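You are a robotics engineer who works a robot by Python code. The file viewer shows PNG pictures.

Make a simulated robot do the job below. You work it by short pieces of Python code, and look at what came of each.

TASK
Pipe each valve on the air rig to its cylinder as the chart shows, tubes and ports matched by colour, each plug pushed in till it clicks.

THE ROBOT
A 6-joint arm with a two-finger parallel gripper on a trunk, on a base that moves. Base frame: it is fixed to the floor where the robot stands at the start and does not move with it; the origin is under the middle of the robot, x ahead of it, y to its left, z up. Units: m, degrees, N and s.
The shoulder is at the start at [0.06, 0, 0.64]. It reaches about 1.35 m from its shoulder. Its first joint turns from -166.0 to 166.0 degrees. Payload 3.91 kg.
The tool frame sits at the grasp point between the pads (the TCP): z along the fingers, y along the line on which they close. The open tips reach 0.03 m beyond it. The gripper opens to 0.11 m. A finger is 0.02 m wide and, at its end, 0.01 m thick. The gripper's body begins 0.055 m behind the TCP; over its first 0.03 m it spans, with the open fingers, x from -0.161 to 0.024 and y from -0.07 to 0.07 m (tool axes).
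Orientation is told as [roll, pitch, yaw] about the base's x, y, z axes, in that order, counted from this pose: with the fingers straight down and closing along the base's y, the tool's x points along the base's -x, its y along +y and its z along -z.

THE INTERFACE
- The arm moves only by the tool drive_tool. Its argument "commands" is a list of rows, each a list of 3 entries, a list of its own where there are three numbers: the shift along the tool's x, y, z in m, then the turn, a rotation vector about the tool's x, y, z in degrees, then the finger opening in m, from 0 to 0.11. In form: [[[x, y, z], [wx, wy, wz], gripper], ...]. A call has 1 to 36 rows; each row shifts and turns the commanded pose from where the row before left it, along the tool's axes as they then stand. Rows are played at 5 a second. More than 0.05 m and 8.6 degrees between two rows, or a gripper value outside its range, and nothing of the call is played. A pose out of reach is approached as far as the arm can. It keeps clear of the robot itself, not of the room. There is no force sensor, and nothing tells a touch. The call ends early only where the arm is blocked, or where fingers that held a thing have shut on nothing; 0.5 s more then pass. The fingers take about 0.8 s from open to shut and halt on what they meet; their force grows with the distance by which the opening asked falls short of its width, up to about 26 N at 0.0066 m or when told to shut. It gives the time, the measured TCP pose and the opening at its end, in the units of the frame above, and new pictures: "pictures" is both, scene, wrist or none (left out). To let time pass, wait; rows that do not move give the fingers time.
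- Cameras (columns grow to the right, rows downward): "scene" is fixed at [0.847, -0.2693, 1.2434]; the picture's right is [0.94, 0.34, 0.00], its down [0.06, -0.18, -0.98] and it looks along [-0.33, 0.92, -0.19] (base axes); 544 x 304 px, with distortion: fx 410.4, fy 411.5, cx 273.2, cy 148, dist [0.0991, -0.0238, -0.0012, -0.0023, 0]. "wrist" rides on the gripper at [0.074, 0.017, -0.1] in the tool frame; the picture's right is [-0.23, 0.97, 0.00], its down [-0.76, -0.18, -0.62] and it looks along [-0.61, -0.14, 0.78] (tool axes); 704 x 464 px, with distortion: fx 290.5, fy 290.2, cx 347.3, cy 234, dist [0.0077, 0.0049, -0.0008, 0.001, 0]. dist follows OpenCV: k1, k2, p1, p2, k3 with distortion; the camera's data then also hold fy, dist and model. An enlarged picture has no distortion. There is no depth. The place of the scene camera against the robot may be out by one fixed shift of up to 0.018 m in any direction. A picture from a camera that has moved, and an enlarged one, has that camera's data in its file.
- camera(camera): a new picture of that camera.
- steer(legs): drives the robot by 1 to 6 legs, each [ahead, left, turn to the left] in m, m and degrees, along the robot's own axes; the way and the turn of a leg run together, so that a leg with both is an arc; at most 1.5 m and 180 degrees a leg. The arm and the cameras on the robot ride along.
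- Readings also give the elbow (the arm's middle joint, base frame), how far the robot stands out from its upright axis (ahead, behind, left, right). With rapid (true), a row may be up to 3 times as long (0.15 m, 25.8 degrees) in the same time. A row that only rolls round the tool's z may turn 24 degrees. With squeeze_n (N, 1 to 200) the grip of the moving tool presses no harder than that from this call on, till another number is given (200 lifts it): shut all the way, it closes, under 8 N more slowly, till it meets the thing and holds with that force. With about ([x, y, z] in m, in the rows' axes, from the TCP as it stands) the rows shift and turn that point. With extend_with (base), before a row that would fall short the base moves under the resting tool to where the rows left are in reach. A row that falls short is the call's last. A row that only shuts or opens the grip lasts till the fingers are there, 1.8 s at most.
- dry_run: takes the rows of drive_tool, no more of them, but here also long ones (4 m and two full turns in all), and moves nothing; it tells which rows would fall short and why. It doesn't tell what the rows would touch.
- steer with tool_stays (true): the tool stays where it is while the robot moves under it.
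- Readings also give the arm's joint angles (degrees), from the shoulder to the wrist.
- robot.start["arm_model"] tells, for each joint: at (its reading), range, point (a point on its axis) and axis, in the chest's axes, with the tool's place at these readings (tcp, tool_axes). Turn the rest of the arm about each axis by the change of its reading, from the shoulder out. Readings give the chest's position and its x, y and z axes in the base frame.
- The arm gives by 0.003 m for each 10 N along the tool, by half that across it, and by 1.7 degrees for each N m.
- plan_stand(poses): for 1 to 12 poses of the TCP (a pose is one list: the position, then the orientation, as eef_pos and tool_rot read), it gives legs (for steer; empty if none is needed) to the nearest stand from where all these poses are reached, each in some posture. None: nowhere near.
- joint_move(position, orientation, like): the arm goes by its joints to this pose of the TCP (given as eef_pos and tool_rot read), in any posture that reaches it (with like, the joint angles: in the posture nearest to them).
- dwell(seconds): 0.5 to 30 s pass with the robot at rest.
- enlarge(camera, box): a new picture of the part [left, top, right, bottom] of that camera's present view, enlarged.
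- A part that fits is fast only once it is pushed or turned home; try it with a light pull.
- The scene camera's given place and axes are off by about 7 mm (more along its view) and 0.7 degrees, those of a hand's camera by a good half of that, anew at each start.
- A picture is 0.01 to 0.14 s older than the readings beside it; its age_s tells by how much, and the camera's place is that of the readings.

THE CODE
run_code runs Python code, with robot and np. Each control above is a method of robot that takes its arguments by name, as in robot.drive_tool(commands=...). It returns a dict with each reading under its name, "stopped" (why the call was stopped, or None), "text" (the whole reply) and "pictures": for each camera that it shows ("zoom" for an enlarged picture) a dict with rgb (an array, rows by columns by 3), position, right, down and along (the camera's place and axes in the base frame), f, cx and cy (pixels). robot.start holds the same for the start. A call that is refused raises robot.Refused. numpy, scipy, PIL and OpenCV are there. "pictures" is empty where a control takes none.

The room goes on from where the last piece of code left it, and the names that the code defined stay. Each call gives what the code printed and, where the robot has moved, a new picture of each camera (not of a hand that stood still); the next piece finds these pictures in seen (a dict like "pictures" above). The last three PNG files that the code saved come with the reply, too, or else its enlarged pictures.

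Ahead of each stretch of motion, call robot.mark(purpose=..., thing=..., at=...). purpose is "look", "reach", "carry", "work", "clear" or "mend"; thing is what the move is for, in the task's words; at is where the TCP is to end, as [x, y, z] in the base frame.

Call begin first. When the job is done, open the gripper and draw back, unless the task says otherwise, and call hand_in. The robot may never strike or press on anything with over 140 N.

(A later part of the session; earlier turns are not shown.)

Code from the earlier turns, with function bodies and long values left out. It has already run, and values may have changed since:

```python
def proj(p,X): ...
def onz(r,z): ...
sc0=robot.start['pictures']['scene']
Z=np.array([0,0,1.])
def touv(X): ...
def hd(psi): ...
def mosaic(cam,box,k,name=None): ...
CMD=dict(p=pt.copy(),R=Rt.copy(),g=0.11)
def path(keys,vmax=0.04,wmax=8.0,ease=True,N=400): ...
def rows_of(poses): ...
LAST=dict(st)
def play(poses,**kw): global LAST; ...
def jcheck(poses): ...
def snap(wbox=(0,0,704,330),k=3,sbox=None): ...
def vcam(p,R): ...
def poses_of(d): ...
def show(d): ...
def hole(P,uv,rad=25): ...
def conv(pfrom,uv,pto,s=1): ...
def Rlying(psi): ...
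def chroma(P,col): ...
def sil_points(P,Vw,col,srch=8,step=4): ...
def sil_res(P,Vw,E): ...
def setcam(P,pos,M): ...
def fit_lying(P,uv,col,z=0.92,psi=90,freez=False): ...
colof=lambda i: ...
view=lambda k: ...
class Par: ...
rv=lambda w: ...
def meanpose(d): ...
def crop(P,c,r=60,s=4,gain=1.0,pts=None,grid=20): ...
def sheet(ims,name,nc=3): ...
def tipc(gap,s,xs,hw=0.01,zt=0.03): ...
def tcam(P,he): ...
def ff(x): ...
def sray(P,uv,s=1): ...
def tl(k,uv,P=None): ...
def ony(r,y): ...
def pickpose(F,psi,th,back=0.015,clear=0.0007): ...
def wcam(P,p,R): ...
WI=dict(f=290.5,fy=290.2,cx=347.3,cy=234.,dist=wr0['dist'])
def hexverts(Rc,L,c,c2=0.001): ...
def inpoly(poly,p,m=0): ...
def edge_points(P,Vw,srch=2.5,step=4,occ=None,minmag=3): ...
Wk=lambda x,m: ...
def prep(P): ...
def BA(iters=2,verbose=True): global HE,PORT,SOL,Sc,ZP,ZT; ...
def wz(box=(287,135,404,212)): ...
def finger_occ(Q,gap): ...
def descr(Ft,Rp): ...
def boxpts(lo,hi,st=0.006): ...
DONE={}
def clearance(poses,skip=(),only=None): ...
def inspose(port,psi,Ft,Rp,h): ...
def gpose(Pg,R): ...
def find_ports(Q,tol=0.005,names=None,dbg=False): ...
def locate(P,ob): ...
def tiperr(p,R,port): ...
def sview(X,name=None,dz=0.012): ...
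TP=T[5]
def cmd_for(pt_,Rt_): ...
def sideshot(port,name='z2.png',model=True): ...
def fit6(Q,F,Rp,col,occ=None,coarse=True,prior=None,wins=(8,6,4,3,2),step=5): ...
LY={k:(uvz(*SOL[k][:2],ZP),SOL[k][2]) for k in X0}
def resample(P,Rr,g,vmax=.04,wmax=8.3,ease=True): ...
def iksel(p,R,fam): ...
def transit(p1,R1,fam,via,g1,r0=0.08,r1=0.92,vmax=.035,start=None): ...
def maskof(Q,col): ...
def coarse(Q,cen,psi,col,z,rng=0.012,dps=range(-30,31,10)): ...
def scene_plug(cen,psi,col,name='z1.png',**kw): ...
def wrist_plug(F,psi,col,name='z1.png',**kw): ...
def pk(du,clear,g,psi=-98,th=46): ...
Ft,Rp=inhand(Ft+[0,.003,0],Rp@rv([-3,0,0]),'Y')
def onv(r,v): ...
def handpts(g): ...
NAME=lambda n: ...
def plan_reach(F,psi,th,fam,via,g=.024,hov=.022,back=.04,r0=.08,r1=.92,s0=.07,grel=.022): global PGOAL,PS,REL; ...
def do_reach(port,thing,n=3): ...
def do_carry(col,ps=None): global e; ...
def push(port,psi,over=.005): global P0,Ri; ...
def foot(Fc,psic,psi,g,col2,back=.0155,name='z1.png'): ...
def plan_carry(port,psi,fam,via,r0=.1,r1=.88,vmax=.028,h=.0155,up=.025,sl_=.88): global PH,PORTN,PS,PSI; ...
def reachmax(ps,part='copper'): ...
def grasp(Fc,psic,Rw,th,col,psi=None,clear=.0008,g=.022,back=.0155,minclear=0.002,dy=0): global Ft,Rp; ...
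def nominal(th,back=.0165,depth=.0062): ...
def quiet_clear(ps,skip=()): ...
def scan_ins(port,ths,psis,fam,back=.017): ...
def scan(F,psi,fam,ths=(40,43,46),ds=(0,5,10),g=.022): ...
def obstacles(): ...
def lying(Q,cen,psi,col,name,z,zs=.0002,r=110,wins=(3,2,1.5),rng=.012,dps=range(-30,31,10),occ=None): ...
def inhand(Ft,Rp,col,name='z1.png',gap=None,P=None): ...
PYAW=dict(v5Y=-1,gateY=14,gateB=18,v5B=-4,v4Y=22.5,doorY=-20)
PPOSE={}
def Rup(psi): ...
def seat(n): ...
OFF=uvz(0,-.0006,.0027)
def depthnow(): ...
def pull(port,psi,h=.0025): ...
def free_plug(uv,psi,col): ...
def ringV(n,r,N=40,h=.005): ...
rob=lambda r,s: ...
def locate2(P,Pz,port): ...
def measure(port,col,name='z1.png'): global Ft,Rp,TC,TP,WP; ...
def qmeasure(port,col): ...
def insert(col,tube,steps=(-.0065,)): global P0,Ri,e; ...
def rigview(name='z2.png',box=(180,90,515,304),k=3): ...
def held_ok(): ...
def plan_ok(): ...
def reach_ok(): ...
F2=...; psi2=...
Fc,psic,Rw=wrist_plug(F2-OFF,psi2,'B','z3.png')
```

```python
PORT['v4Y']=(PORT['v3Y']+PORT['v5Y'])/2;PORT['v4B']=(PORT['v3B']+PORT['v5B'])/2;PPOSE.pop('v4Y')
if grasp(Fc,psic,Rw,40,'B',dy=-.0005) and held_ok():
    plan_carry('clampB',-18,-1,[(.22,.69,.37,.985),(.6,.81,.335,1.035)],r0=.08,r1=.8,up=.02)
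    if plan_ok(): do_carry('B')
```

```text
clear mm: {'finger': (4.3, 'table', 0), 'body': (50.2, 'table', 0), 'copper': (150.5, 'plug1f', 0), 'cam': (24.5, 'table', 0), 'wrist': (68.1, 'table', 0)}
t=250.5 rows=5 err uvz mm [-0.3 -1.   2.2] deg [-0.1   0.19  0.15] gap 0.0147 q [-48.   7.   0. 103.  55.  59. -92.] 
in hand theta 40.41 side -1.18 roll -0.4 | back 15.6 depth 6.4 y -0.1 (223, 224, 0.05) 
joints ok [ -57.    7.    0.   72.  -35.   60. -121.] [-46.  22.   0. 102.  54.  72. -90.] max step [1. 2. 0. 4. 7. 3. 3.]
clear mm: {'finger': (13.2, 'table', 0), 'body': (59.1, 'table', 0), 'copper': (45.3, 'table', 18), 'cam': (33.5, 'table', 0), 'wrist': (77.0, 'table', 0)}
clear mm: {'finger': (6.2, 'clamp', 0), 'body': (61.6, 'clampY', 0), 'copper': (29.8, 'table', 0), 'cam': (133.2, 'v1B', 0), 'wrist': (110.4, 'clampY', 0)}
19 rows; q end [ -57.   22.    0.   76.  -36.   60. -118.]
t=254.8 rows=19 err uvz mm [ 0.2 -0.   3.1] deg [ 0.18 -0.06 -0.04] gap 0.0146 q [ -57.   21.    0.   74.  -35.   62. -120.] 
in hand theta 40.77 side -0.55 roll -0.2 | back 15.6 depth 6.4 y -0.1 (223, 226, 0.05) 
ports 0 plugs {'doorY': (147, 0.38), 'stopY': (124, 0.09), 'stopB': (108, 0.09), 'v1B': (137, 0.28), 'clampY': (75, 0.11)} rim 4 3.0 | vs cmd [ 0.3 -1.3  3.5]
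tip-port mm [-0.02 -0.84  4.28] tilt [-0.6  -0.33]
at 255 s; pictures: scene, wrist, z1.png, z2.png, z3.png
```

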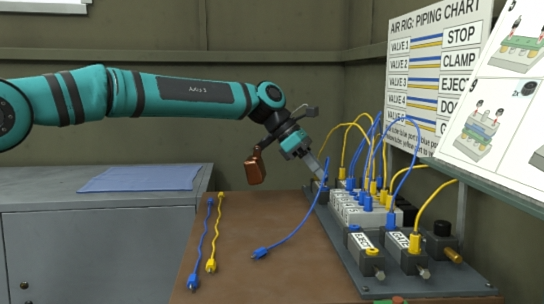

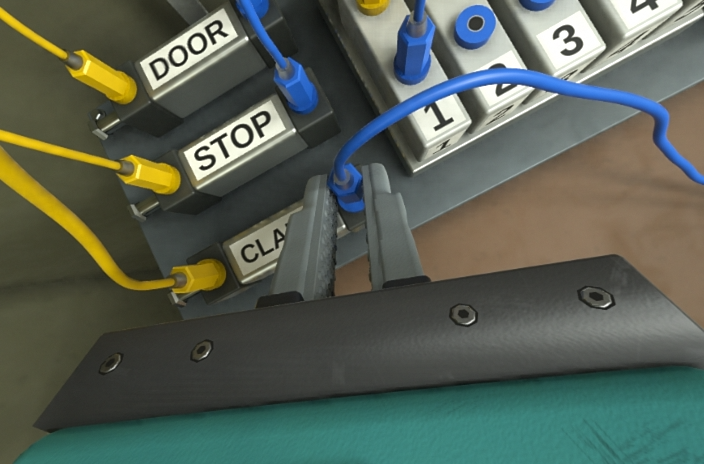

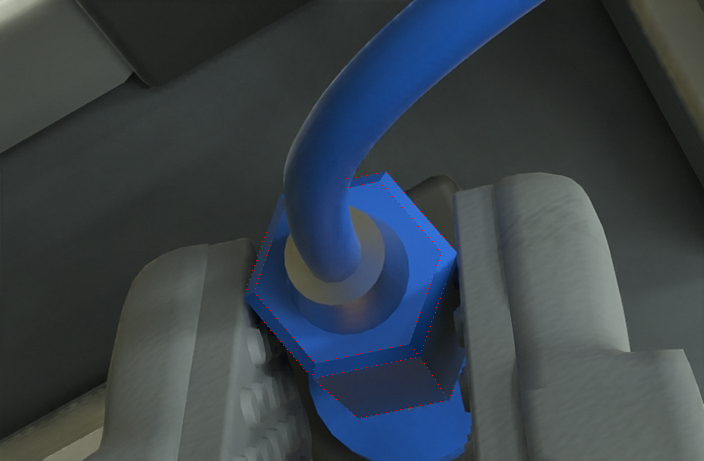

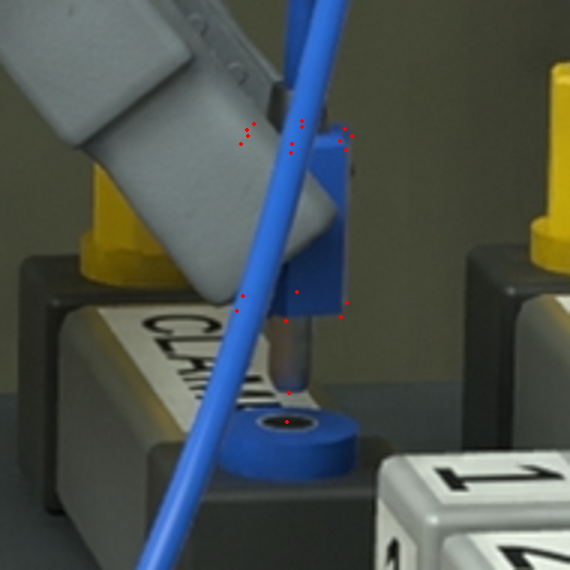

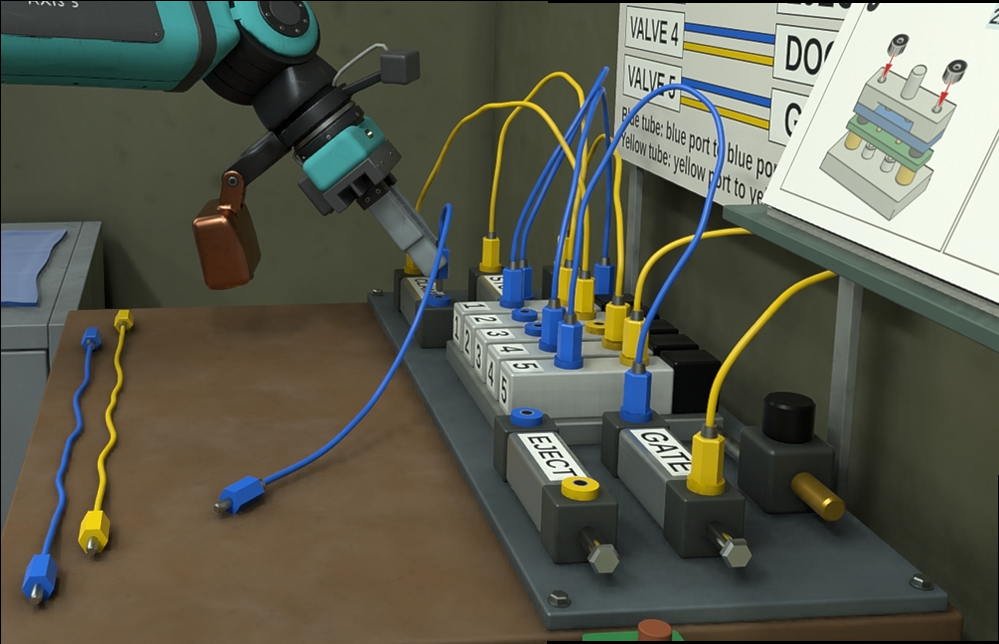

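```python
if insert('B',3,(-.0075,)):
    LY.pop((3,'n'));cen=onz(sray(sc0,(260.5,252.5)),ZP);F2,psi2,_=scene_plug(cen,-130,'B','z3.png');scan(F2,psi2,1,ths=(41,),ds=(14,18))
    TH=41;s_=psi2+19;Fg=F2-hd(psi2)*.0155+hd(s_)*.015;g_=touv(Fg)
    plan_reach(Fg,s_,TH,1,[(.3,.74,.34,1.04),(.6,.68,.19,1.02),(.9,g_[0],g_[1]+.015,.968)],g=.03,grel=.022,back=.045,s0=.08,r0=.1,r1=1,hov=.02);reachmax(PS)
```

```text
t=256.1 rows=5 err uvz mm [-2.3 -0.5  9.8] deg [ 0.13 -0.59  0.41] gap 0.0146 q [ -57.   21.    0.   77.  -37.   59. -118.] 
  cmd -7.5 tip [  0.01  -0.12 -12.86] theta 40.93 side -0.46 roll -0.2 | back 15.6 depth 6.4 y -0.1
t=256.6 rows=1 err uvz mm [ 0.1 -0.9  0.1] deg [-0.02  0.19  0.08] gap 0.0146 q [ -57.   21.    0.   76.  -36.   60. -118.] 
in hand theta 40.97 side -0.44 roll -0.2 | back 15.6 depth 6.4 y -0.1 (230, 232, 0.03) 
ports 0 plugs {'doorY': (178, 0.29), 'stopY': (149, 0.12), 'stopB': (133, 0.11), 'v1B': (72, 0.26), 'clampY': (100, 0.14)} rim 23 4.1 | vs cmd [ 1.  -1.4  0.1]
tip-port mm [ -0.09  -0.1  -12.91] tilt [-0.33 -0.25]
seated and holds
plug [0.7025 0.0825 0.9222] psi -134.0 pitch -0.2 roll -0.6 (99, 101, 0.08) tries 1
41 -120 [ 85. -32. 112. 138.] finger:0(table) cam:23(table)
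41 -116 [ 86. -34. 110. 135.] finger:0(table) cam:23(table)
joints ok [ -63.   10.    0.   75.  -36.   61. -118.] [-46.  21.   0.  86. -34. 112. 133.] max step [1. 3. 0. 2. 0. 3. 8.]
clear mm: {'finger': (3.2, 'clampB', 0), 'body': (67.7, 'table', 35), 'copper': (41.3, 'table', 0), 'cam': (43.3, 'table', 35), 'wrist': (86.5, 'table', 35)}
clear mm: {'finger': (0.5, 'table', 0), 'body': (47.7, 'table', 0), 'copper': (153.0, 'plug2n', 0), 'cam': (23.3, 'table', 0), 'wrist': (66.5, 'table', 0)}
36 rows; every row is in reach
copper max u at [0.8502 0.2085 1.1184]
at 257 s; pictures: scene, wrist, z1.png, z2.png, z3.png
```

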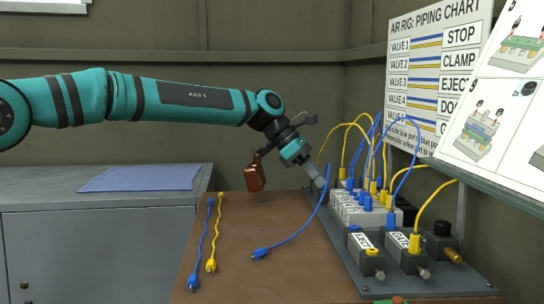

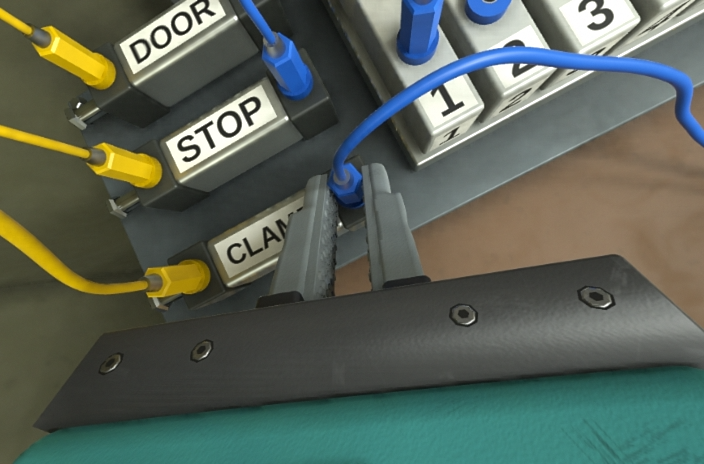

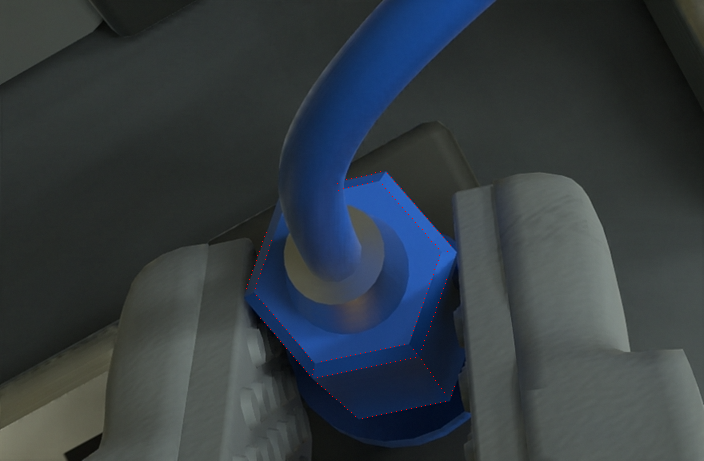

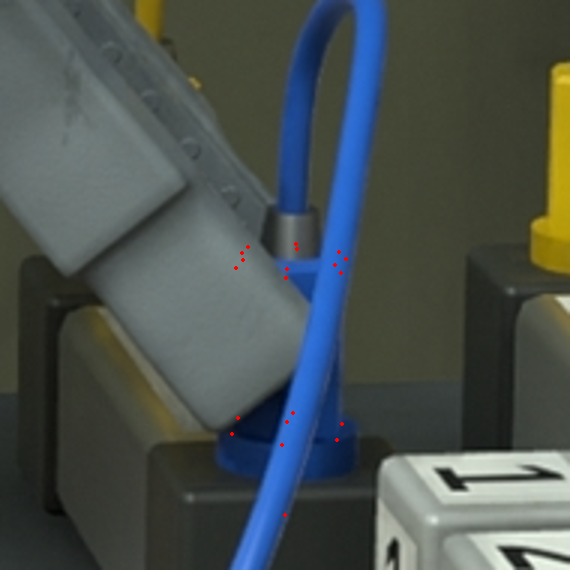

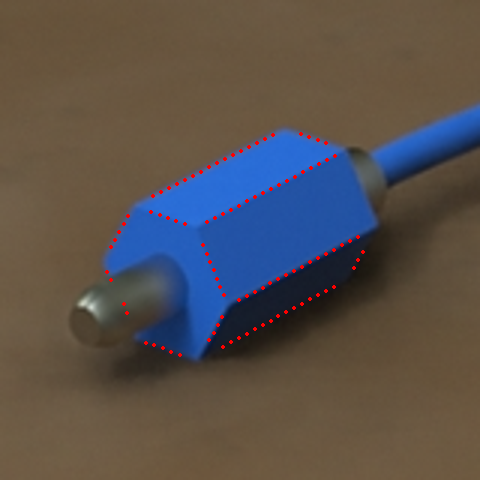

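```python
do_reach('clampB','blue tube, free plug')
Fc,psic,Rw=wrist_plug(F2-OFF,psi2,'B')
```

```text
t=258.3 rows=5 err uvz mm [-0.3 -1.4  2.5] deg [-0.13 -0.16  0.11] gap 0.0217 q [ -60.   16.    0.   78.  -36.   64. -114.] 
t=265.7 rows=33 err uvz mm [ 0.9 -0.3  2.4] deg [ 0.18 -0.08 -0.24] gap 0.0296 q [-46.  19.   0.  85. -34. 111. 133.] 
plug [0.7024 0.0826 0.9193] psi -133.7 pitch 0.4 roll 0.0 (357, 360, 0.05) tries 1
at 266 s; pictures: scene, wrist, z1.png
```

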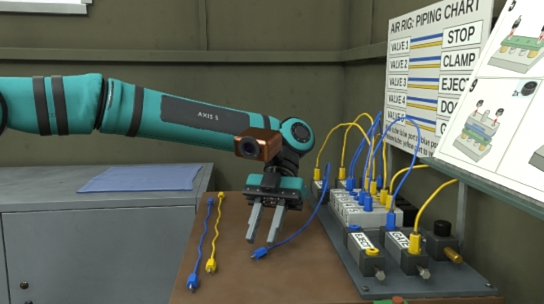

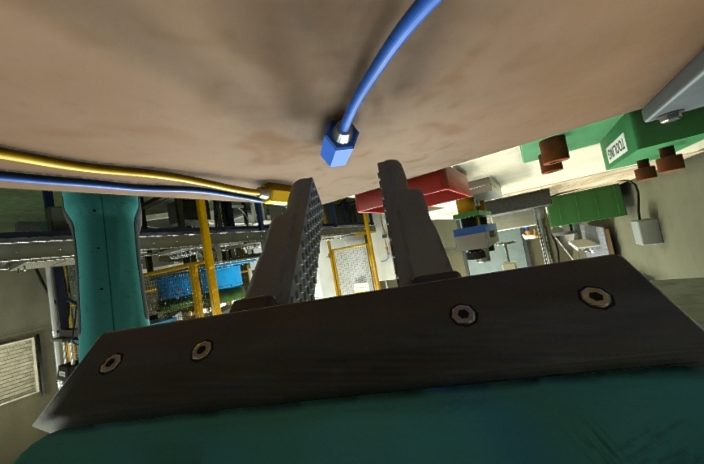

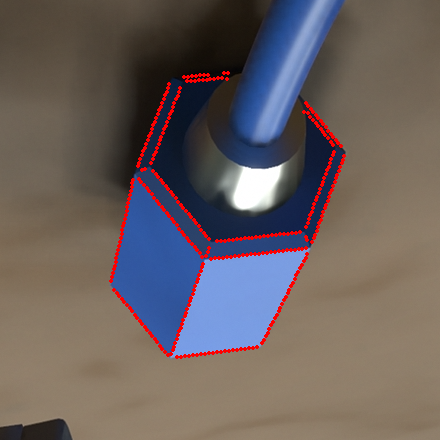

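```python
if grasp(Fc,psic,Rw,41,'B',psi=-116,g=.03,back=.014) and held_ok():
    plan_carry('v2B',28,1,[(.2,.72,.115,.98),(.6,.84,.21,1.04)],r0=.0,r1=.78,up=.018)
    if plan_ok(): do_carry('B')
```

```text
clear mm: {'finger': (3.4, 'table', 0), 'body': (50.6, 'table', 0), 'copper': (155.3, 'plug2n', 0), 'cam': (26.2, 'table', 0), 'wrist': (69.4, 'table', 0)}
t=267.5 rows=5 err uvz mm [0.  0.6 1.2] deg [ 0.  -0.  -0.2] gap 0.0147 q [-45.  19.   0.  87. -34. 110. 135.] 
in hand theta 42.07 side -0.05 roll -0.7 | back 16.1 depth 6.4 y -0.1 (222, 224, 0.07) 
joints ok [-45.  11.   0.  78. -33.  42. 135.] [-40.  19.   0.  86.  12. 110. 163.] max step [1. 2. 0. 3. 4. 7. 3.]
clear mm: {'finger': (10.9, 'v1B', 16), 'body': (58.1, 'v4B', 16), 'copper': (54.0, 'table', 16), 'cam': (38.3, 'table', 0), 'wrist': (81.1, 'table', 0)}
clear mm: {'finger': (4.1, 'v3B', 0), 'body': (46.6, 'v4B', 0), 'copper': (38.5, 'table', 0), 'cam': (123.3, 'chart', 0), 'wrist': (96.1, 'v4B', 0)}
17 rows; q end [-41.  17.   0.  81.  12.  41. 162.]
t=271.4 rows=17 err uvz mm [-1.4 -1.4  2.2] deg [ 0.21 -0.15 -0.33] gap 0.0147 q [-41.  16.   0.  80.  12.  42. 163.] 
in hand theta 42.49 side 0.09 roll -0.9 | back 16.1 depth 6.3 y -0.1 (229, 231, 0.08) 
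ports 2 plugs {'v5Y': (169, 0.21), 'gateB': (29, 0.13), 'v5B': (58, 0.33), 'v4Y': (91, 1.16), 'v4B': (108, 0.18), 'doorB': (23, 0.08), 'v1Y': (44, 0.57), 'stopY': (102, 0.17), 'stopB': (90, 0.17), 'v1B': (55, 0.47), 'clampY': (96, 0.13), 'v2Y': (87, 0.49), 'clampB': (88, 0.26)} rim 6 2.4 | vs cmd [ 0.1 -1.   2.2]
tip-port mm [ 0.2  -0.46  3.13] tilt [-0.13 -0.04]
at 271 s; pictures: scene, wrist, z1.png, z2.png, z3.png
```

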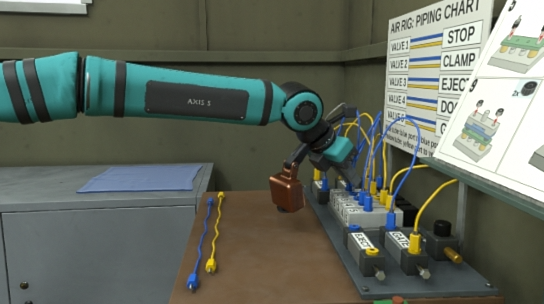

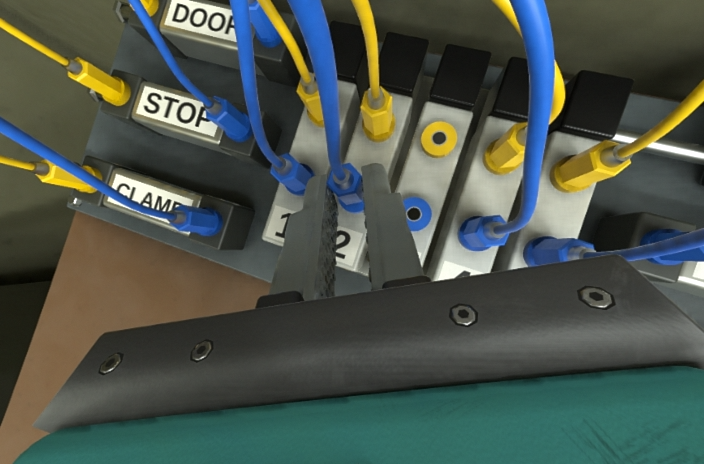

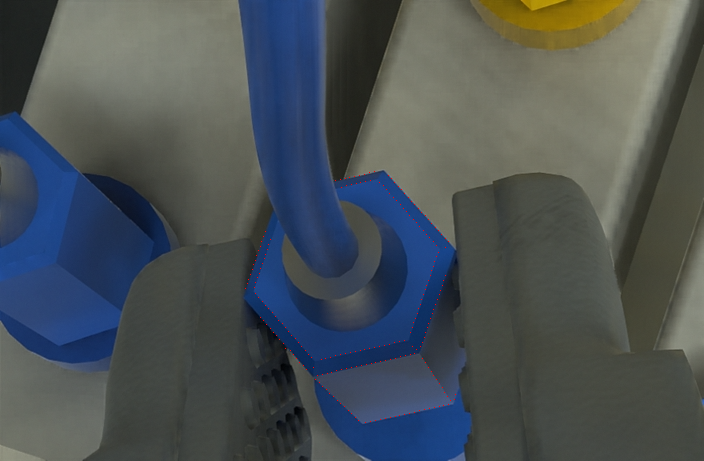

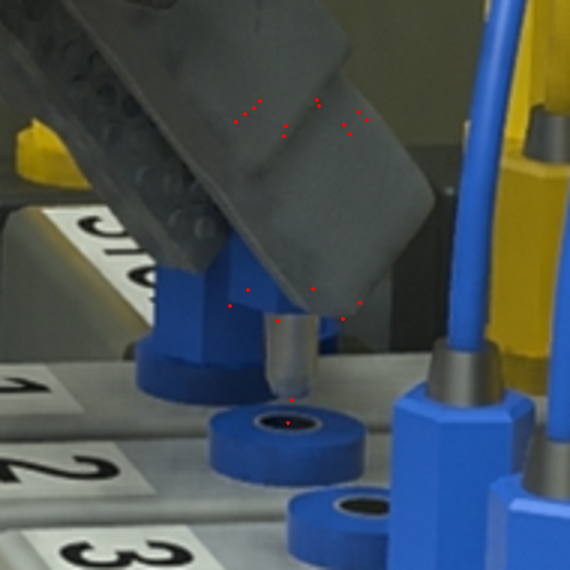

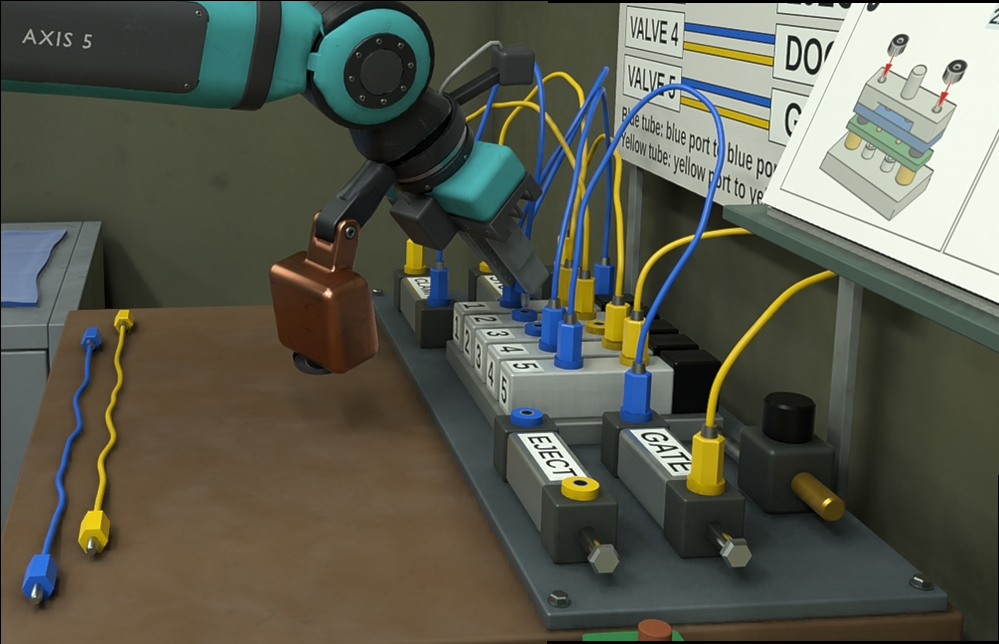

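```python
if insert('B',3,(-.0075,)):
    F2,psi2=LY.pop((2,'n'));TH=39
    plan_reach(F2,psi2,TH,1,[(.5,.75,.16,1.04),(.88,.63,.058,.975)],g=.021,grel=.021,back=.05,s0=.15,r0=.22,r1=.97);reachmax(PS,'wrist');scan_ins('ejectY',(39,),(10,14,20),1)
```

```text
t=272.8 rows=5 err uvz mm [-1.7 -2.2  7.3] deg [ 0.4  -0.46 -0.14] gap 0.0147 q [-41.  16.   0.  82.  13.  40. 161.] 
  cmd -7.5 tip [  0.11   0.12 -13.17] theta 42.49 side 0.05 roll -0.9 | back 16.0 depth 6.4 y -0.1
t=273.4 rows=1 err uvz mm [ 0.7 -1.  -2.3] deg [-0.02  0.33 -0.14] gap 0.0147 q [-41.  16.   0.  81.  13.  41. 161.] 
in hand theta 42.54 side 0.08 roll -0.9 | back 16.0 depth 6.4 y -0.1 (231, 231, 0.08) 
ports 2 plugs {'v5Y': (218, 0.2), 'v5B': (72, 0.43), 'v4Y': (129, 1.23), 'v4B': (130, 0.17), 'v1Y': (112, 0.43), 'stopY': (118, 0.14), 'stopB': (106, 0.23), 'v1B': (77, 0.42), 'clampY': (108, 0.13), 'v2Y': (116, 0.71), 'clampB': (116, 0.48)} rim 8 0.5 | vs cmd [ 1.1 -0.6 -1.4]
tip-port mm [  0.05   0.03 -13.18] tilt [-0.5 -0.2]
seated and holds
joints ok [-49.   2.   0.  81. -45.  42. 119.] [-40.  16.   0. 104.  13.  97. 161.] max step [1. 3. 0. 4. 5. 6. 4.]
clear mm: {'finger': (4.3, 'v2B', 0), 'body': (62.1, 'v5B', 0), 'copper': (53.2, 'table', 0), 'cam': (40.3, 'table', 17), 'wrist': (84.2, 'table', 17)}
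clear mm: {'finger': (0.5, 'table', 0), 'body': (45.1, 'table', 0), 'copper': (148.1, 'plug1n', 0), 'cam': (18.3, 'table', 0), 'wrist': (62.2, 'table', 0)}
18 rows; every row is in reach
wrist max u at [0.8744 0.2083 1.1228]
ejectY 39 10 [ 93.  10.  41. 164.] finger:8(eject)
ejectY 39 14 [ 92.  15.  42. 157.] finger:8(eject)
ejectY 39 20 [ 92.  20.  44. 147.] finger:8(eject) copper:23(tray)
at 273 s; pictures: scene, wrist, z1.png, z2.png
```

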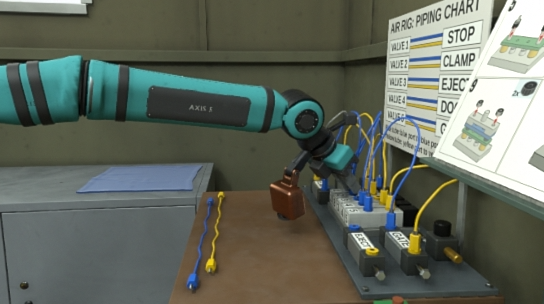

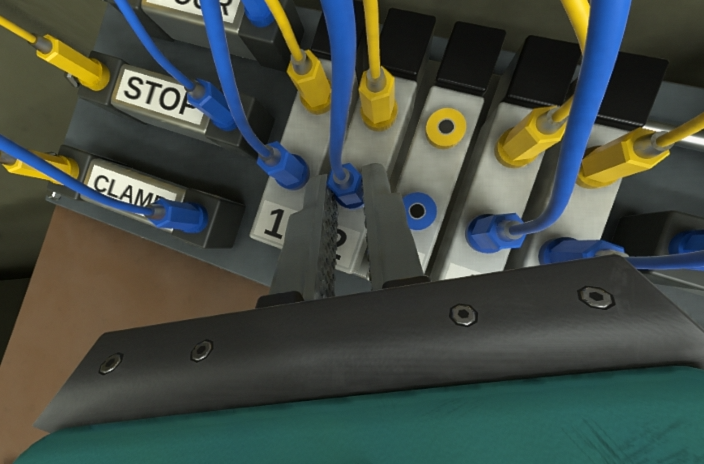

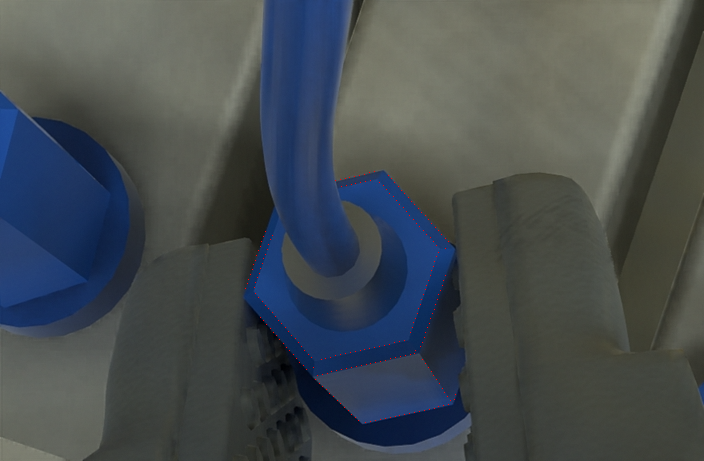

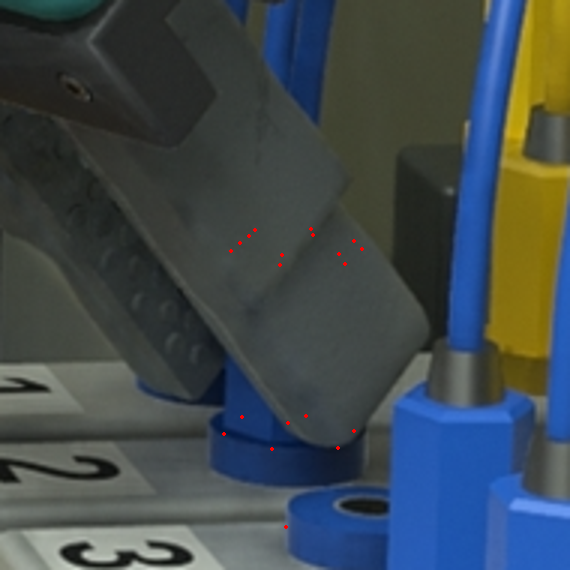

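```python
def wseat(n):
    c=proj(wcam(WI,*TP),PORT[n]+Z*.012)[0];Q=wcam(wz((c[0]-58,c[1]-38,c[0]+58,c[1]+38)),*TP);best=None
    for dy in (0,-10,10,20,-20,30):
        o=fit6(Q,PORT[n],Rup(PYAW[n]+dy),n[-1],None,False,prior=[.0003,.0003,.005,2,2,10])
        if best is None or o[3][0]>best[3][0]: best=o
    F_,R_,E,q=best;print(n,np.round(touv(F_-PORT[n])*1e3,2),'tilt',np.round(np.degrees(touv(R_[:,2])[:2]),1),'yaw',round(float(np.degrees(np.arctan2(*touv(R_[:,0])[1::-1]))),1),'was',round(PYAW[n],1),q)
    return crop(Q,proj(Q,PORT[n]+Z*.012)[0],220,1,1,E[:,2:],grid=0)
sheet([wseat(n) for n in ('v4Y','v5Y','v2Y','v4B')],'z3.png',4)
do_reach('v2B','yellow tube, near plug',n=4)
Fc,psic,Rw=wrist_plug(F2-OFF,psi2,'Y',None);foot(Fc,psic,psic,.021,'B')
sheet([seat(n) for n in ('v5Y','v4Y','gateY','gateB','v5B','v4B','stopY','clampY','clampB','v2Y')],'z2.png',5)
```

```text
v4Y [ 0.22 -0.39  0.13] tilt [-0.4  0.8] yaw 23.0 was 22.5 (411, 423, 0.1)
v5Y [ 0.27 -0.49 -0.39] tilt [-0.6  0. ] yaw -2.2 was -1 (492, 498, 0.08)
v2Y [ 0.25  0.05 -0.26] tilt [-0.3 -0.1] yaw 31.9 was 32.0 (355, 358, 0.07)
v4B [ 0.14 -0.26 -1.27] tilt [0.  0.1] yaw 23.8 was 23 (325, 327, 0.06)
t=275.3 rows=6 err uvz mm [-0.6 -1.   1.3] deg [ 0.19 -0.25  0.07] gap 0.0208 q [-40.   8.   0.  88.  11.  47. 158.] 
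t=278.7 rows=14 err uvz mm [-2.  -0.5  0.6] deg [ 0.1  -0.13 -0.25] gap 0.0208 q [-49.   4.   0. 104. -45.  96. 121.] 
plug [0.6267 0.0406 0.9201] psi -90.5 pitch 0.2 roll -0.2 (366, 368, 0.08) tries 1
h -0.005 a -0.003 [(np.float64(-28.0), np.float64(-27.5)), (np.float64(-26.0), np.float64(-25.0))]
h -0.005 a 0.003 [(np.float64(-28.0), np.float64(-28.0)), (np.float64(-26.5), np.float64(-25.0))]
h -0.003 a -0.003 [(np.float64(-26.5), np.float64(-26.0)), (np.float64(-25.0), np.float64(-24.0))]
h -0.003 a 0.003 [(np.float64(-27.0), np.float64(-26.5)), (np.float64(-25.0), np.float64(-24.0))]
v5Y seat mm [ 0.05 -0.02  0.33] (89, 95, 0.11)
v4Y seat mm [ 0.06 -0.02  0.62] (71, 80, 0.14)
gateY seat mm [ 0.06 -0.03 -0.34] (149, 150, 0.09)
gateB seat mm [-0.02  0.01 -0.38] (105, 107, 0.18)
v5B seat mm [ 0.08 -0.02 -0.48] (103, 103, 0.17)
v4B seat mm [ 0.   -0.   -0.34] (66, 81, 0.11)
stopY seat mm [ 0.01 -0.   -1.13] (36, 37, 0.06)
clampY seat mm [ 0.03 -0.01 -1.03] (64, 65, 0.08)
clampB seat mm [ 0.02 -0.   -0.37] (41, 46, 0.1)
v2Y seat mm [-0.02  0.01  0.39] (69, 70, 0.07)
at 279 s; pictures: scene, wrist, z3.png, z1.png, z2.png
```

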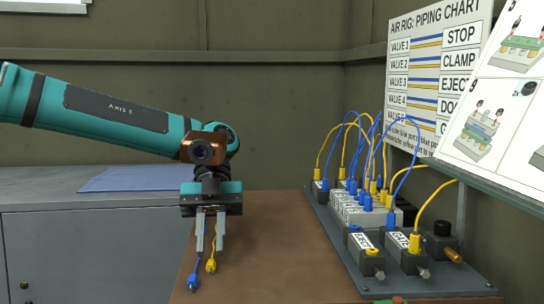

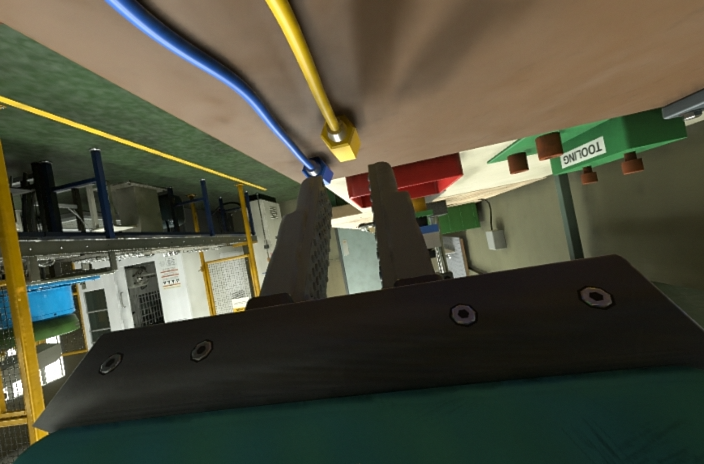

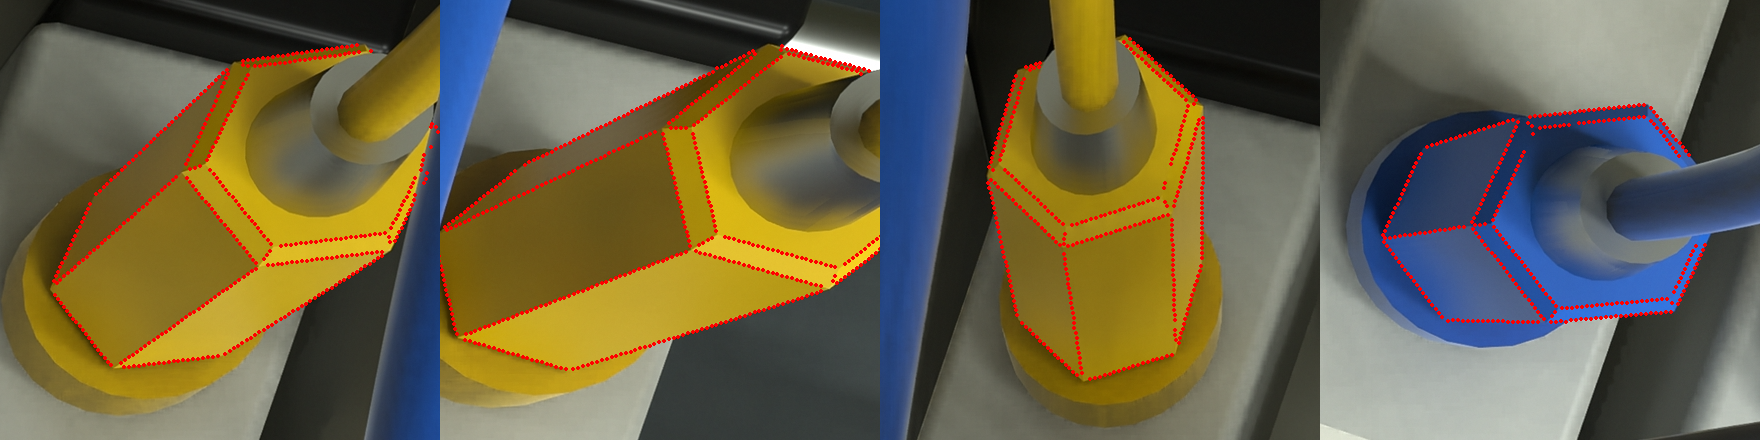

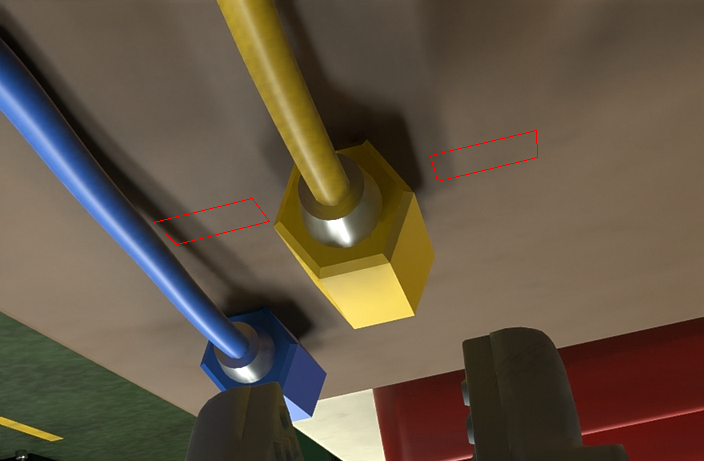

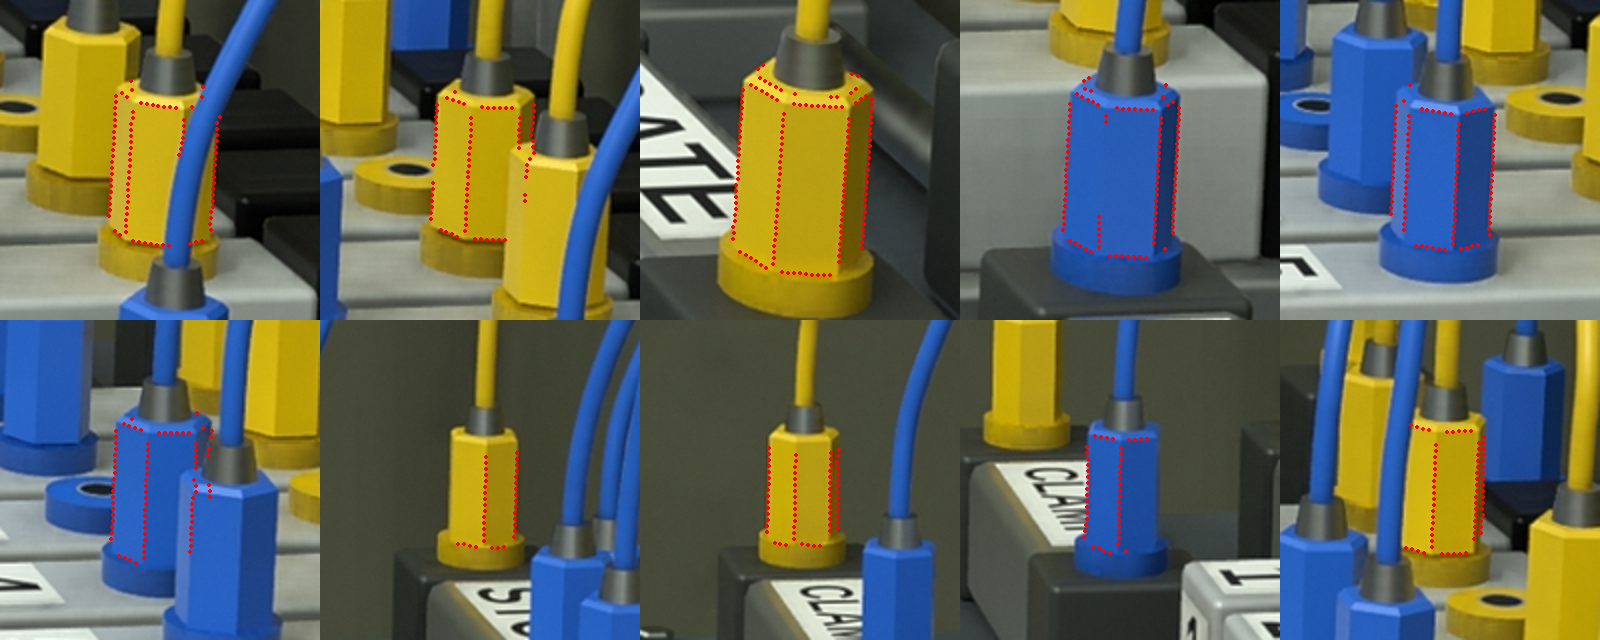

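```python
import inspect
print(touv(Fc),psic,CMD if not isinstance(CMD,dict) else {k:np.round(v,3) for k,v in CMD.items()})
print(LY.keys(), DONE if 'DONE' in globals() else None)
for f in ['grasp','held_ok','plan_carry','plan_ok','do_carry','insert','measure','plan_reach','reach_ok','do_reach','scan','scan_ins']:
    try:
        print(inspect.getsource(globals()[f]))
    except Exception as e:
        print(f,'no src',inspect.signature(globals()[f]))
```

```text
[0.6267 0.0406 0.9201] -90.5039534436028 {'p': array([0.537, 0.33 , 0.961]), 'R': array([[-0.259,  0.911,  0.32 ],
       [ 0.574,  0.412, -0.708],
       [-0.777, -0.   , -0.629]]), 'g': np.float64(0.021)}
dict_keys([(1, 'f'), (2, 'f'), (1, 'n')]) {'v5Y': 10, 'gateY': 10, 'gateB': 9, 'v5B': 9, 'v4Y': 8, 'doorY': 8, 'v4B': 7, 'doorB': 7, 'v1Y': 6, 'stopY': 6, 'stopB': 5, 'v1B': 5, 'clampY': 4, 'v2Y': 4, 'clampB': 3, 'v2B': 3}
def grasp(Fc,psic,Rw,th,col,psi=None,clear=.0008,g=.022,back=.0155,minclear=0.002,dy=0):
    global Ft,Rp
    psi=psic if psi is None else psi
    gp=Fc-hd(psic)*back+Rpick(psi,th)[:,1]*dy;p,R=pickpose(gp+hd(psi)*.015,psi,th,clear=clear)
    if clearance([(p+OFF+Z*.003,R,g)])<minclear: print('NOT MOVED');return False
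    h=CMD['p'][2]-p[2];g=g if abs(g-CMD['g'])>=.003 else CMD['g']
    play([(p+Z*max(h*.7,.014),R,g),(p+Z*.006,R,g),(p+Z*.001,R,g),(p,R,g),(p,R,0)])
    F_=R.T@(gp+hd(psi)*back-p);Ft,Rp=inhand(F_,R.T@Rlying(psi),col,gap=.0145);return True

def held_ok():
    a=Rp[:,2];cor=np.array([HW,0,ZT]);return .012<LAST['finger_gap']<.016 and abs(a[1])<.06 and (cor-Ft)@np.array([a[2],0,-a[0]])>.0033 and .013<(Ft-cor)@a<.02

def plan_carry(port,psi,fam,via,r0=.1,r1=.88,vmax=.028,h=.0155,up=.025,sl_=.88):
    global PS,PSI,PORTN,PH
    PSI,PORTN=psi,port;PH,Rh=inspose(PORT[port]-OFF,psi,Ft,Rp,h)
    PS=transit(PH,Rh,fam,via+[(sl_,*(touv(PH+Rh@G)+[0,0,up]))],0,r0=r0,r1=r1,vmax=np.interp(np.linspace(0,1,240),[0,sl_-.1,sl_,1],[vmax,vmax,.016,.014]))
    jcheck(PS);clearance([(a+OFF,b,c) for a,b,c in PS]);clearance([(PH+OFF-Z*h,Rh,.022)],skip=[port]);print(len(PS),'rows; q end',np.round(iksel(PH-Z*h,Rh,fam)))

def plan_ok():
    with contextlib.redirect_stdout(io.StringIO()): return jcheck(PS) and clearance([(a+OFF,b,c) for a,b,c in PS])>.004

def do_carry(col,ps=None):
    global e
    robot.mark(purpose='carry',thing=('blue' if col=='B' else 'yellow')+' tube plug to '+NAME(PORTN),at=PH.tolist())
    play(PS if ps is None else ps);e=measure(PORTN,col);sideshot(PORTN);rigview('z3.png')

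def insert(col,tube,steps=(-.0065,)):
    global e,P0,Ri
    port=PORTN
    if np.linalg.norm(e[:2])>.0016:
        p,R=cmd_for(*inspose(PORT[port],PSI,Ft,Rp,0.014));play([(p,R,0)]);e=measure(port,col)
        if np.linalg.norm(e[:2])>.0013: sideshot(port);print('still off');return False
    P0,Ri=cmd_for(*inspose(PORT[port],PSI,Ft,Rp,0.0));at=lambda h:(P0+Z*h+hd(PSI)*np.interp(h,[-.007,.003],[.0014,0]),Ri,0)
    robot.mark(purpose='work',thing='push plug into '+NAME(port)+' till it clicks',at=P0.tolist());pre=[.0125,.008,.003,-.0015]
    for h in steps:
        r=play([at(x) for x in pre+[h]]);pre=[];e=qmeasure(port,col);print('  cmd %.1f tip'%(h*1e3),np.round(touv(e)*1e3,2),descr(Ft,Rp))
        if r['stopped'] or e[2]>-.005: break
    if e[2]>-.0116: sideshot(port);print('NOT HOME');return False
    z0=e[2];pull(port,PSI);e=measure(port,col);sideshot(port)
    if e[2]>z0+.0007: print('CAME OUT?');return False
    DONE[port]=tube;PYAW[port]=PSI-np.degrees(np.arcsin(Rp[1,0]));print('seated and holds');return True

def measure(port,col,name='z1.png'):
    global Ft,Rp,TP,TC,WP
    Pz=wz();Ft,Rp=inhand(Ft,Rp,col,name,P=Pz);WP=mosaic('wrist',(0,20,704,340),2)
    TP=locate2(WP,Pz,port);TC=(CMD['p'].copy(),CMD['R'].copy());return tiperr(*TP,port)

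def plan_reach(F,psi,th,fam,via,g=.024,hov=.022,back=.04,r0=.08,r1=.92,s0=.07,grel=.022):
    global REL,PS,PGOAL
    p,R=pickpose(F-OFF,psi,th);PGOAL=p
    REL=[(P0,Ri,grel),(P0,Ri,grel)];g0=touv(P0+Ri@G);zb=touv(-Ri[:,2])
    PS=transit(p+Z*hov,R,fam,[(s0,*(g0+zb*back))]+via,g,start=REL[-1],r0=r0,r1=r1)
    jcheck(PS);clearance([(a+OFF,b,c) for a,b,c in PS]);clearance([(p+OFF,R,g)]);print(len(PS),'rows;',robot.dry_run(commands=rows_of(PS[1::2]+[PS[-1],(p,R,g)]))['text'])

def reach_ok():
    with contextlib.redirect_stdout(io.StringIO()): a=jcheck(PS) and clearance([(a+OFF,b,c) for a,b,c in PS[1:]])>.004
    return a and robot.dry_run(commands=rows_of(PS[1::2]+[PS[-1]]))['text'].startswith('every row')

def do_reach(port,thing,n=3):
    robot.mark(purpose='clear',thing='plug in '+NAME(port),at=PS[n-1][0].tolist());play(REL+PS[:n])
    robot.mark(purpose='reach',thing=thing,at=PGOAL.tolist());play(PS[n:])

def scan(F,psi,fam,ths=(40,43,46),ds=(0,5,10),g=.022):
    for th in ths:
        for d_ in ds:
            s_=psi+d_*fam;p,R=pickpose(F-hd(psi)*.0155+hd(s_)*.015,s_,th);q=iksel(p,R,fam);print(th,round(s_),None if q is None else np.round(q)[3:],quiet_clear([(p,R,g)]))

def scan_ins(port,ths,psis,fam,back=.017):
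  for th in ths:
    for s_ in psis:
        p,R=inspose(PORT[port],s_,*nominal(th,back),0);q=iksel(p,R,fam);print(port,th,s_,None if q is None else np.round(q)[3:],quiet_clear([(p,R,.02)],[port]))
at 279 s; pictures: none, as the robot has not moved
```

```python
if grasp(Fc,psic,Rw,39,'Y',dy=.0005):
    print('held',held_ok(),LAST['finger_gap'],descr(Ft,Rp))
    plan_carry('ejectY',14,1,[(.22,.67,.05,.985),(.6,.80,.02,1.035)],r0=.08,r1=.8,up=.02)
    print(plan_ok(),reachmax(PS))
```

```text
clear mm: {'finger': (4.2, 'table', 0), 'body': (48.8, 'table', 0), 'copper': (151.7, 'plug1n', 0), 'cam': (22.0, 'table', 0), 'wrist': (65.9, 'table', 0)}
t=280.3 rows=5 err uvz mm [ 0.7 -1.2  3. ] deg [-0.1  -0.25  0.02] gap 0.0147 q [-49.   5.   0. 106. -45.  94. 122.] 
in hand theta 39.54 side 0.23 roll -0.4 | back 15.6 depth 6.3 y -0.1 (211, 216, 0.06) 
held True 0.0147 theta 39.54 side 0.23 roll -0.4 | back 15.6 depth 6.3 y -0.1
joints ok [-49.   5.   0.  86. -45.  42. 119.] [-24.   9.   0. 104.  15.  96. 158.] max step [2. 2. 0. 4. 5. 6. 4.]
clear mm: {'finger': (13.9, 'table', 0), 'body': (58.4, 'table', 0), 'copper': (38.2, 'tray', 18), 'cam': (31.7, 'table', 0), 'wrist': (75.6, 'table', 0)}
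clear mm: {'finger': (6.8, 'eject', 0), 'body': (78.5, 'jig', 0), 'copper': (23.2, 'tray', 0), 'cam': (146.5, 'gateY', 0), 'wrist': (129.0, 'jig', 0)}
19 rows; q end [-24.   9.   0.  93.  15.  41. 156.]
copper max u at [ 0.7411 -0.0707  0.9723]
True None
at 280 s; pictures: scene, wrist, z1.png
```

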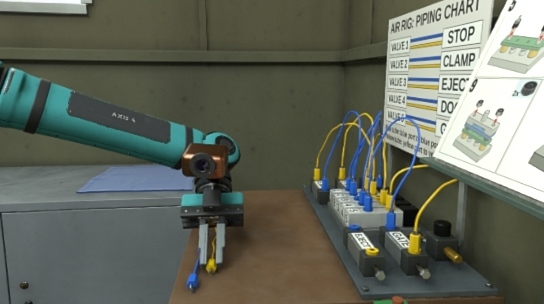

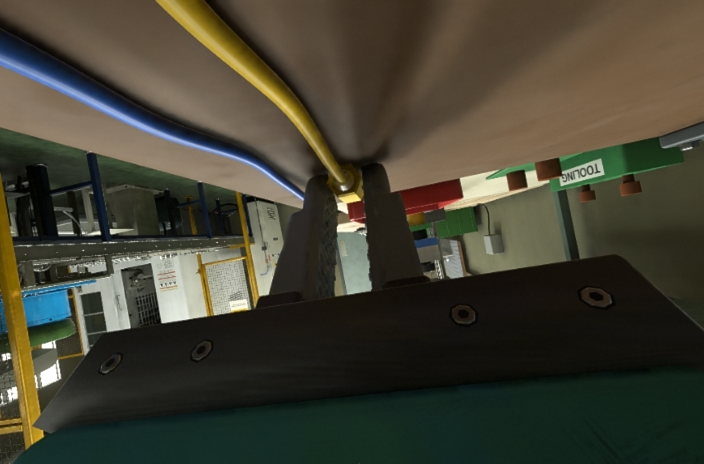

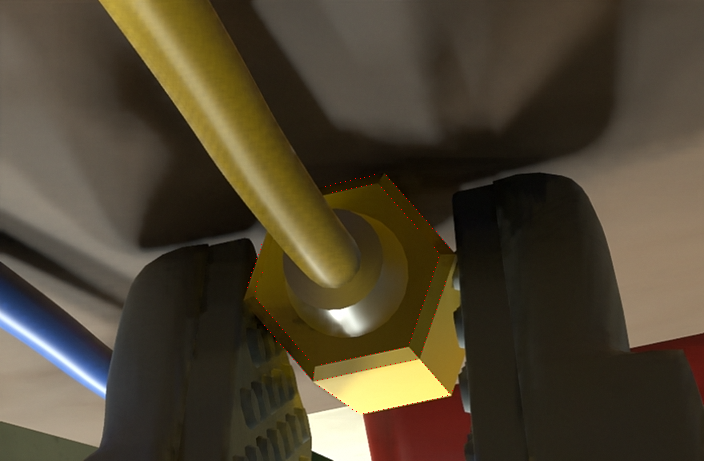

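```python
if plan_ok(): do_carry('Y'); print(np.round(touv(e)*1e3,2),descr(Ft,Rp))
```

```text
t=284.5 rows=19 err uvz mm [-0.5 -0.7  3.5] deg [-0.21 -0.11 -0.  ] gap 0.0147 q [-24.   8.   0.  91.  14.  42. 157.] 
in hand theta 39.87 side 0.26 roll -0.7 | back 15.5 depth 6.3 y -0.1 (223, 228, 0.04) 
ports 0 plugs {'v5Y': (45, 0.09), 'gateY': (118, 0.18), 'gateB': (90, 0.17), 'v5B': (160, 0.16), 'v4Y': (49, 0.11), 'v4B': (133, 0.11)} rim 13 1.4 | vs cmd [-0.3 -0.9  2.9]
tip-port mm [-0.32 -0.42  3.83] tilt [-0.24 -0.25]
[-0.32 -0.42  3.83] theta 39.87 side 0.26 roll -0.7 | back 15.5 depth 6.3 y -0.1
at 284 s; pictures: scene, wrist, z1.png, z2.png, z3.png
```

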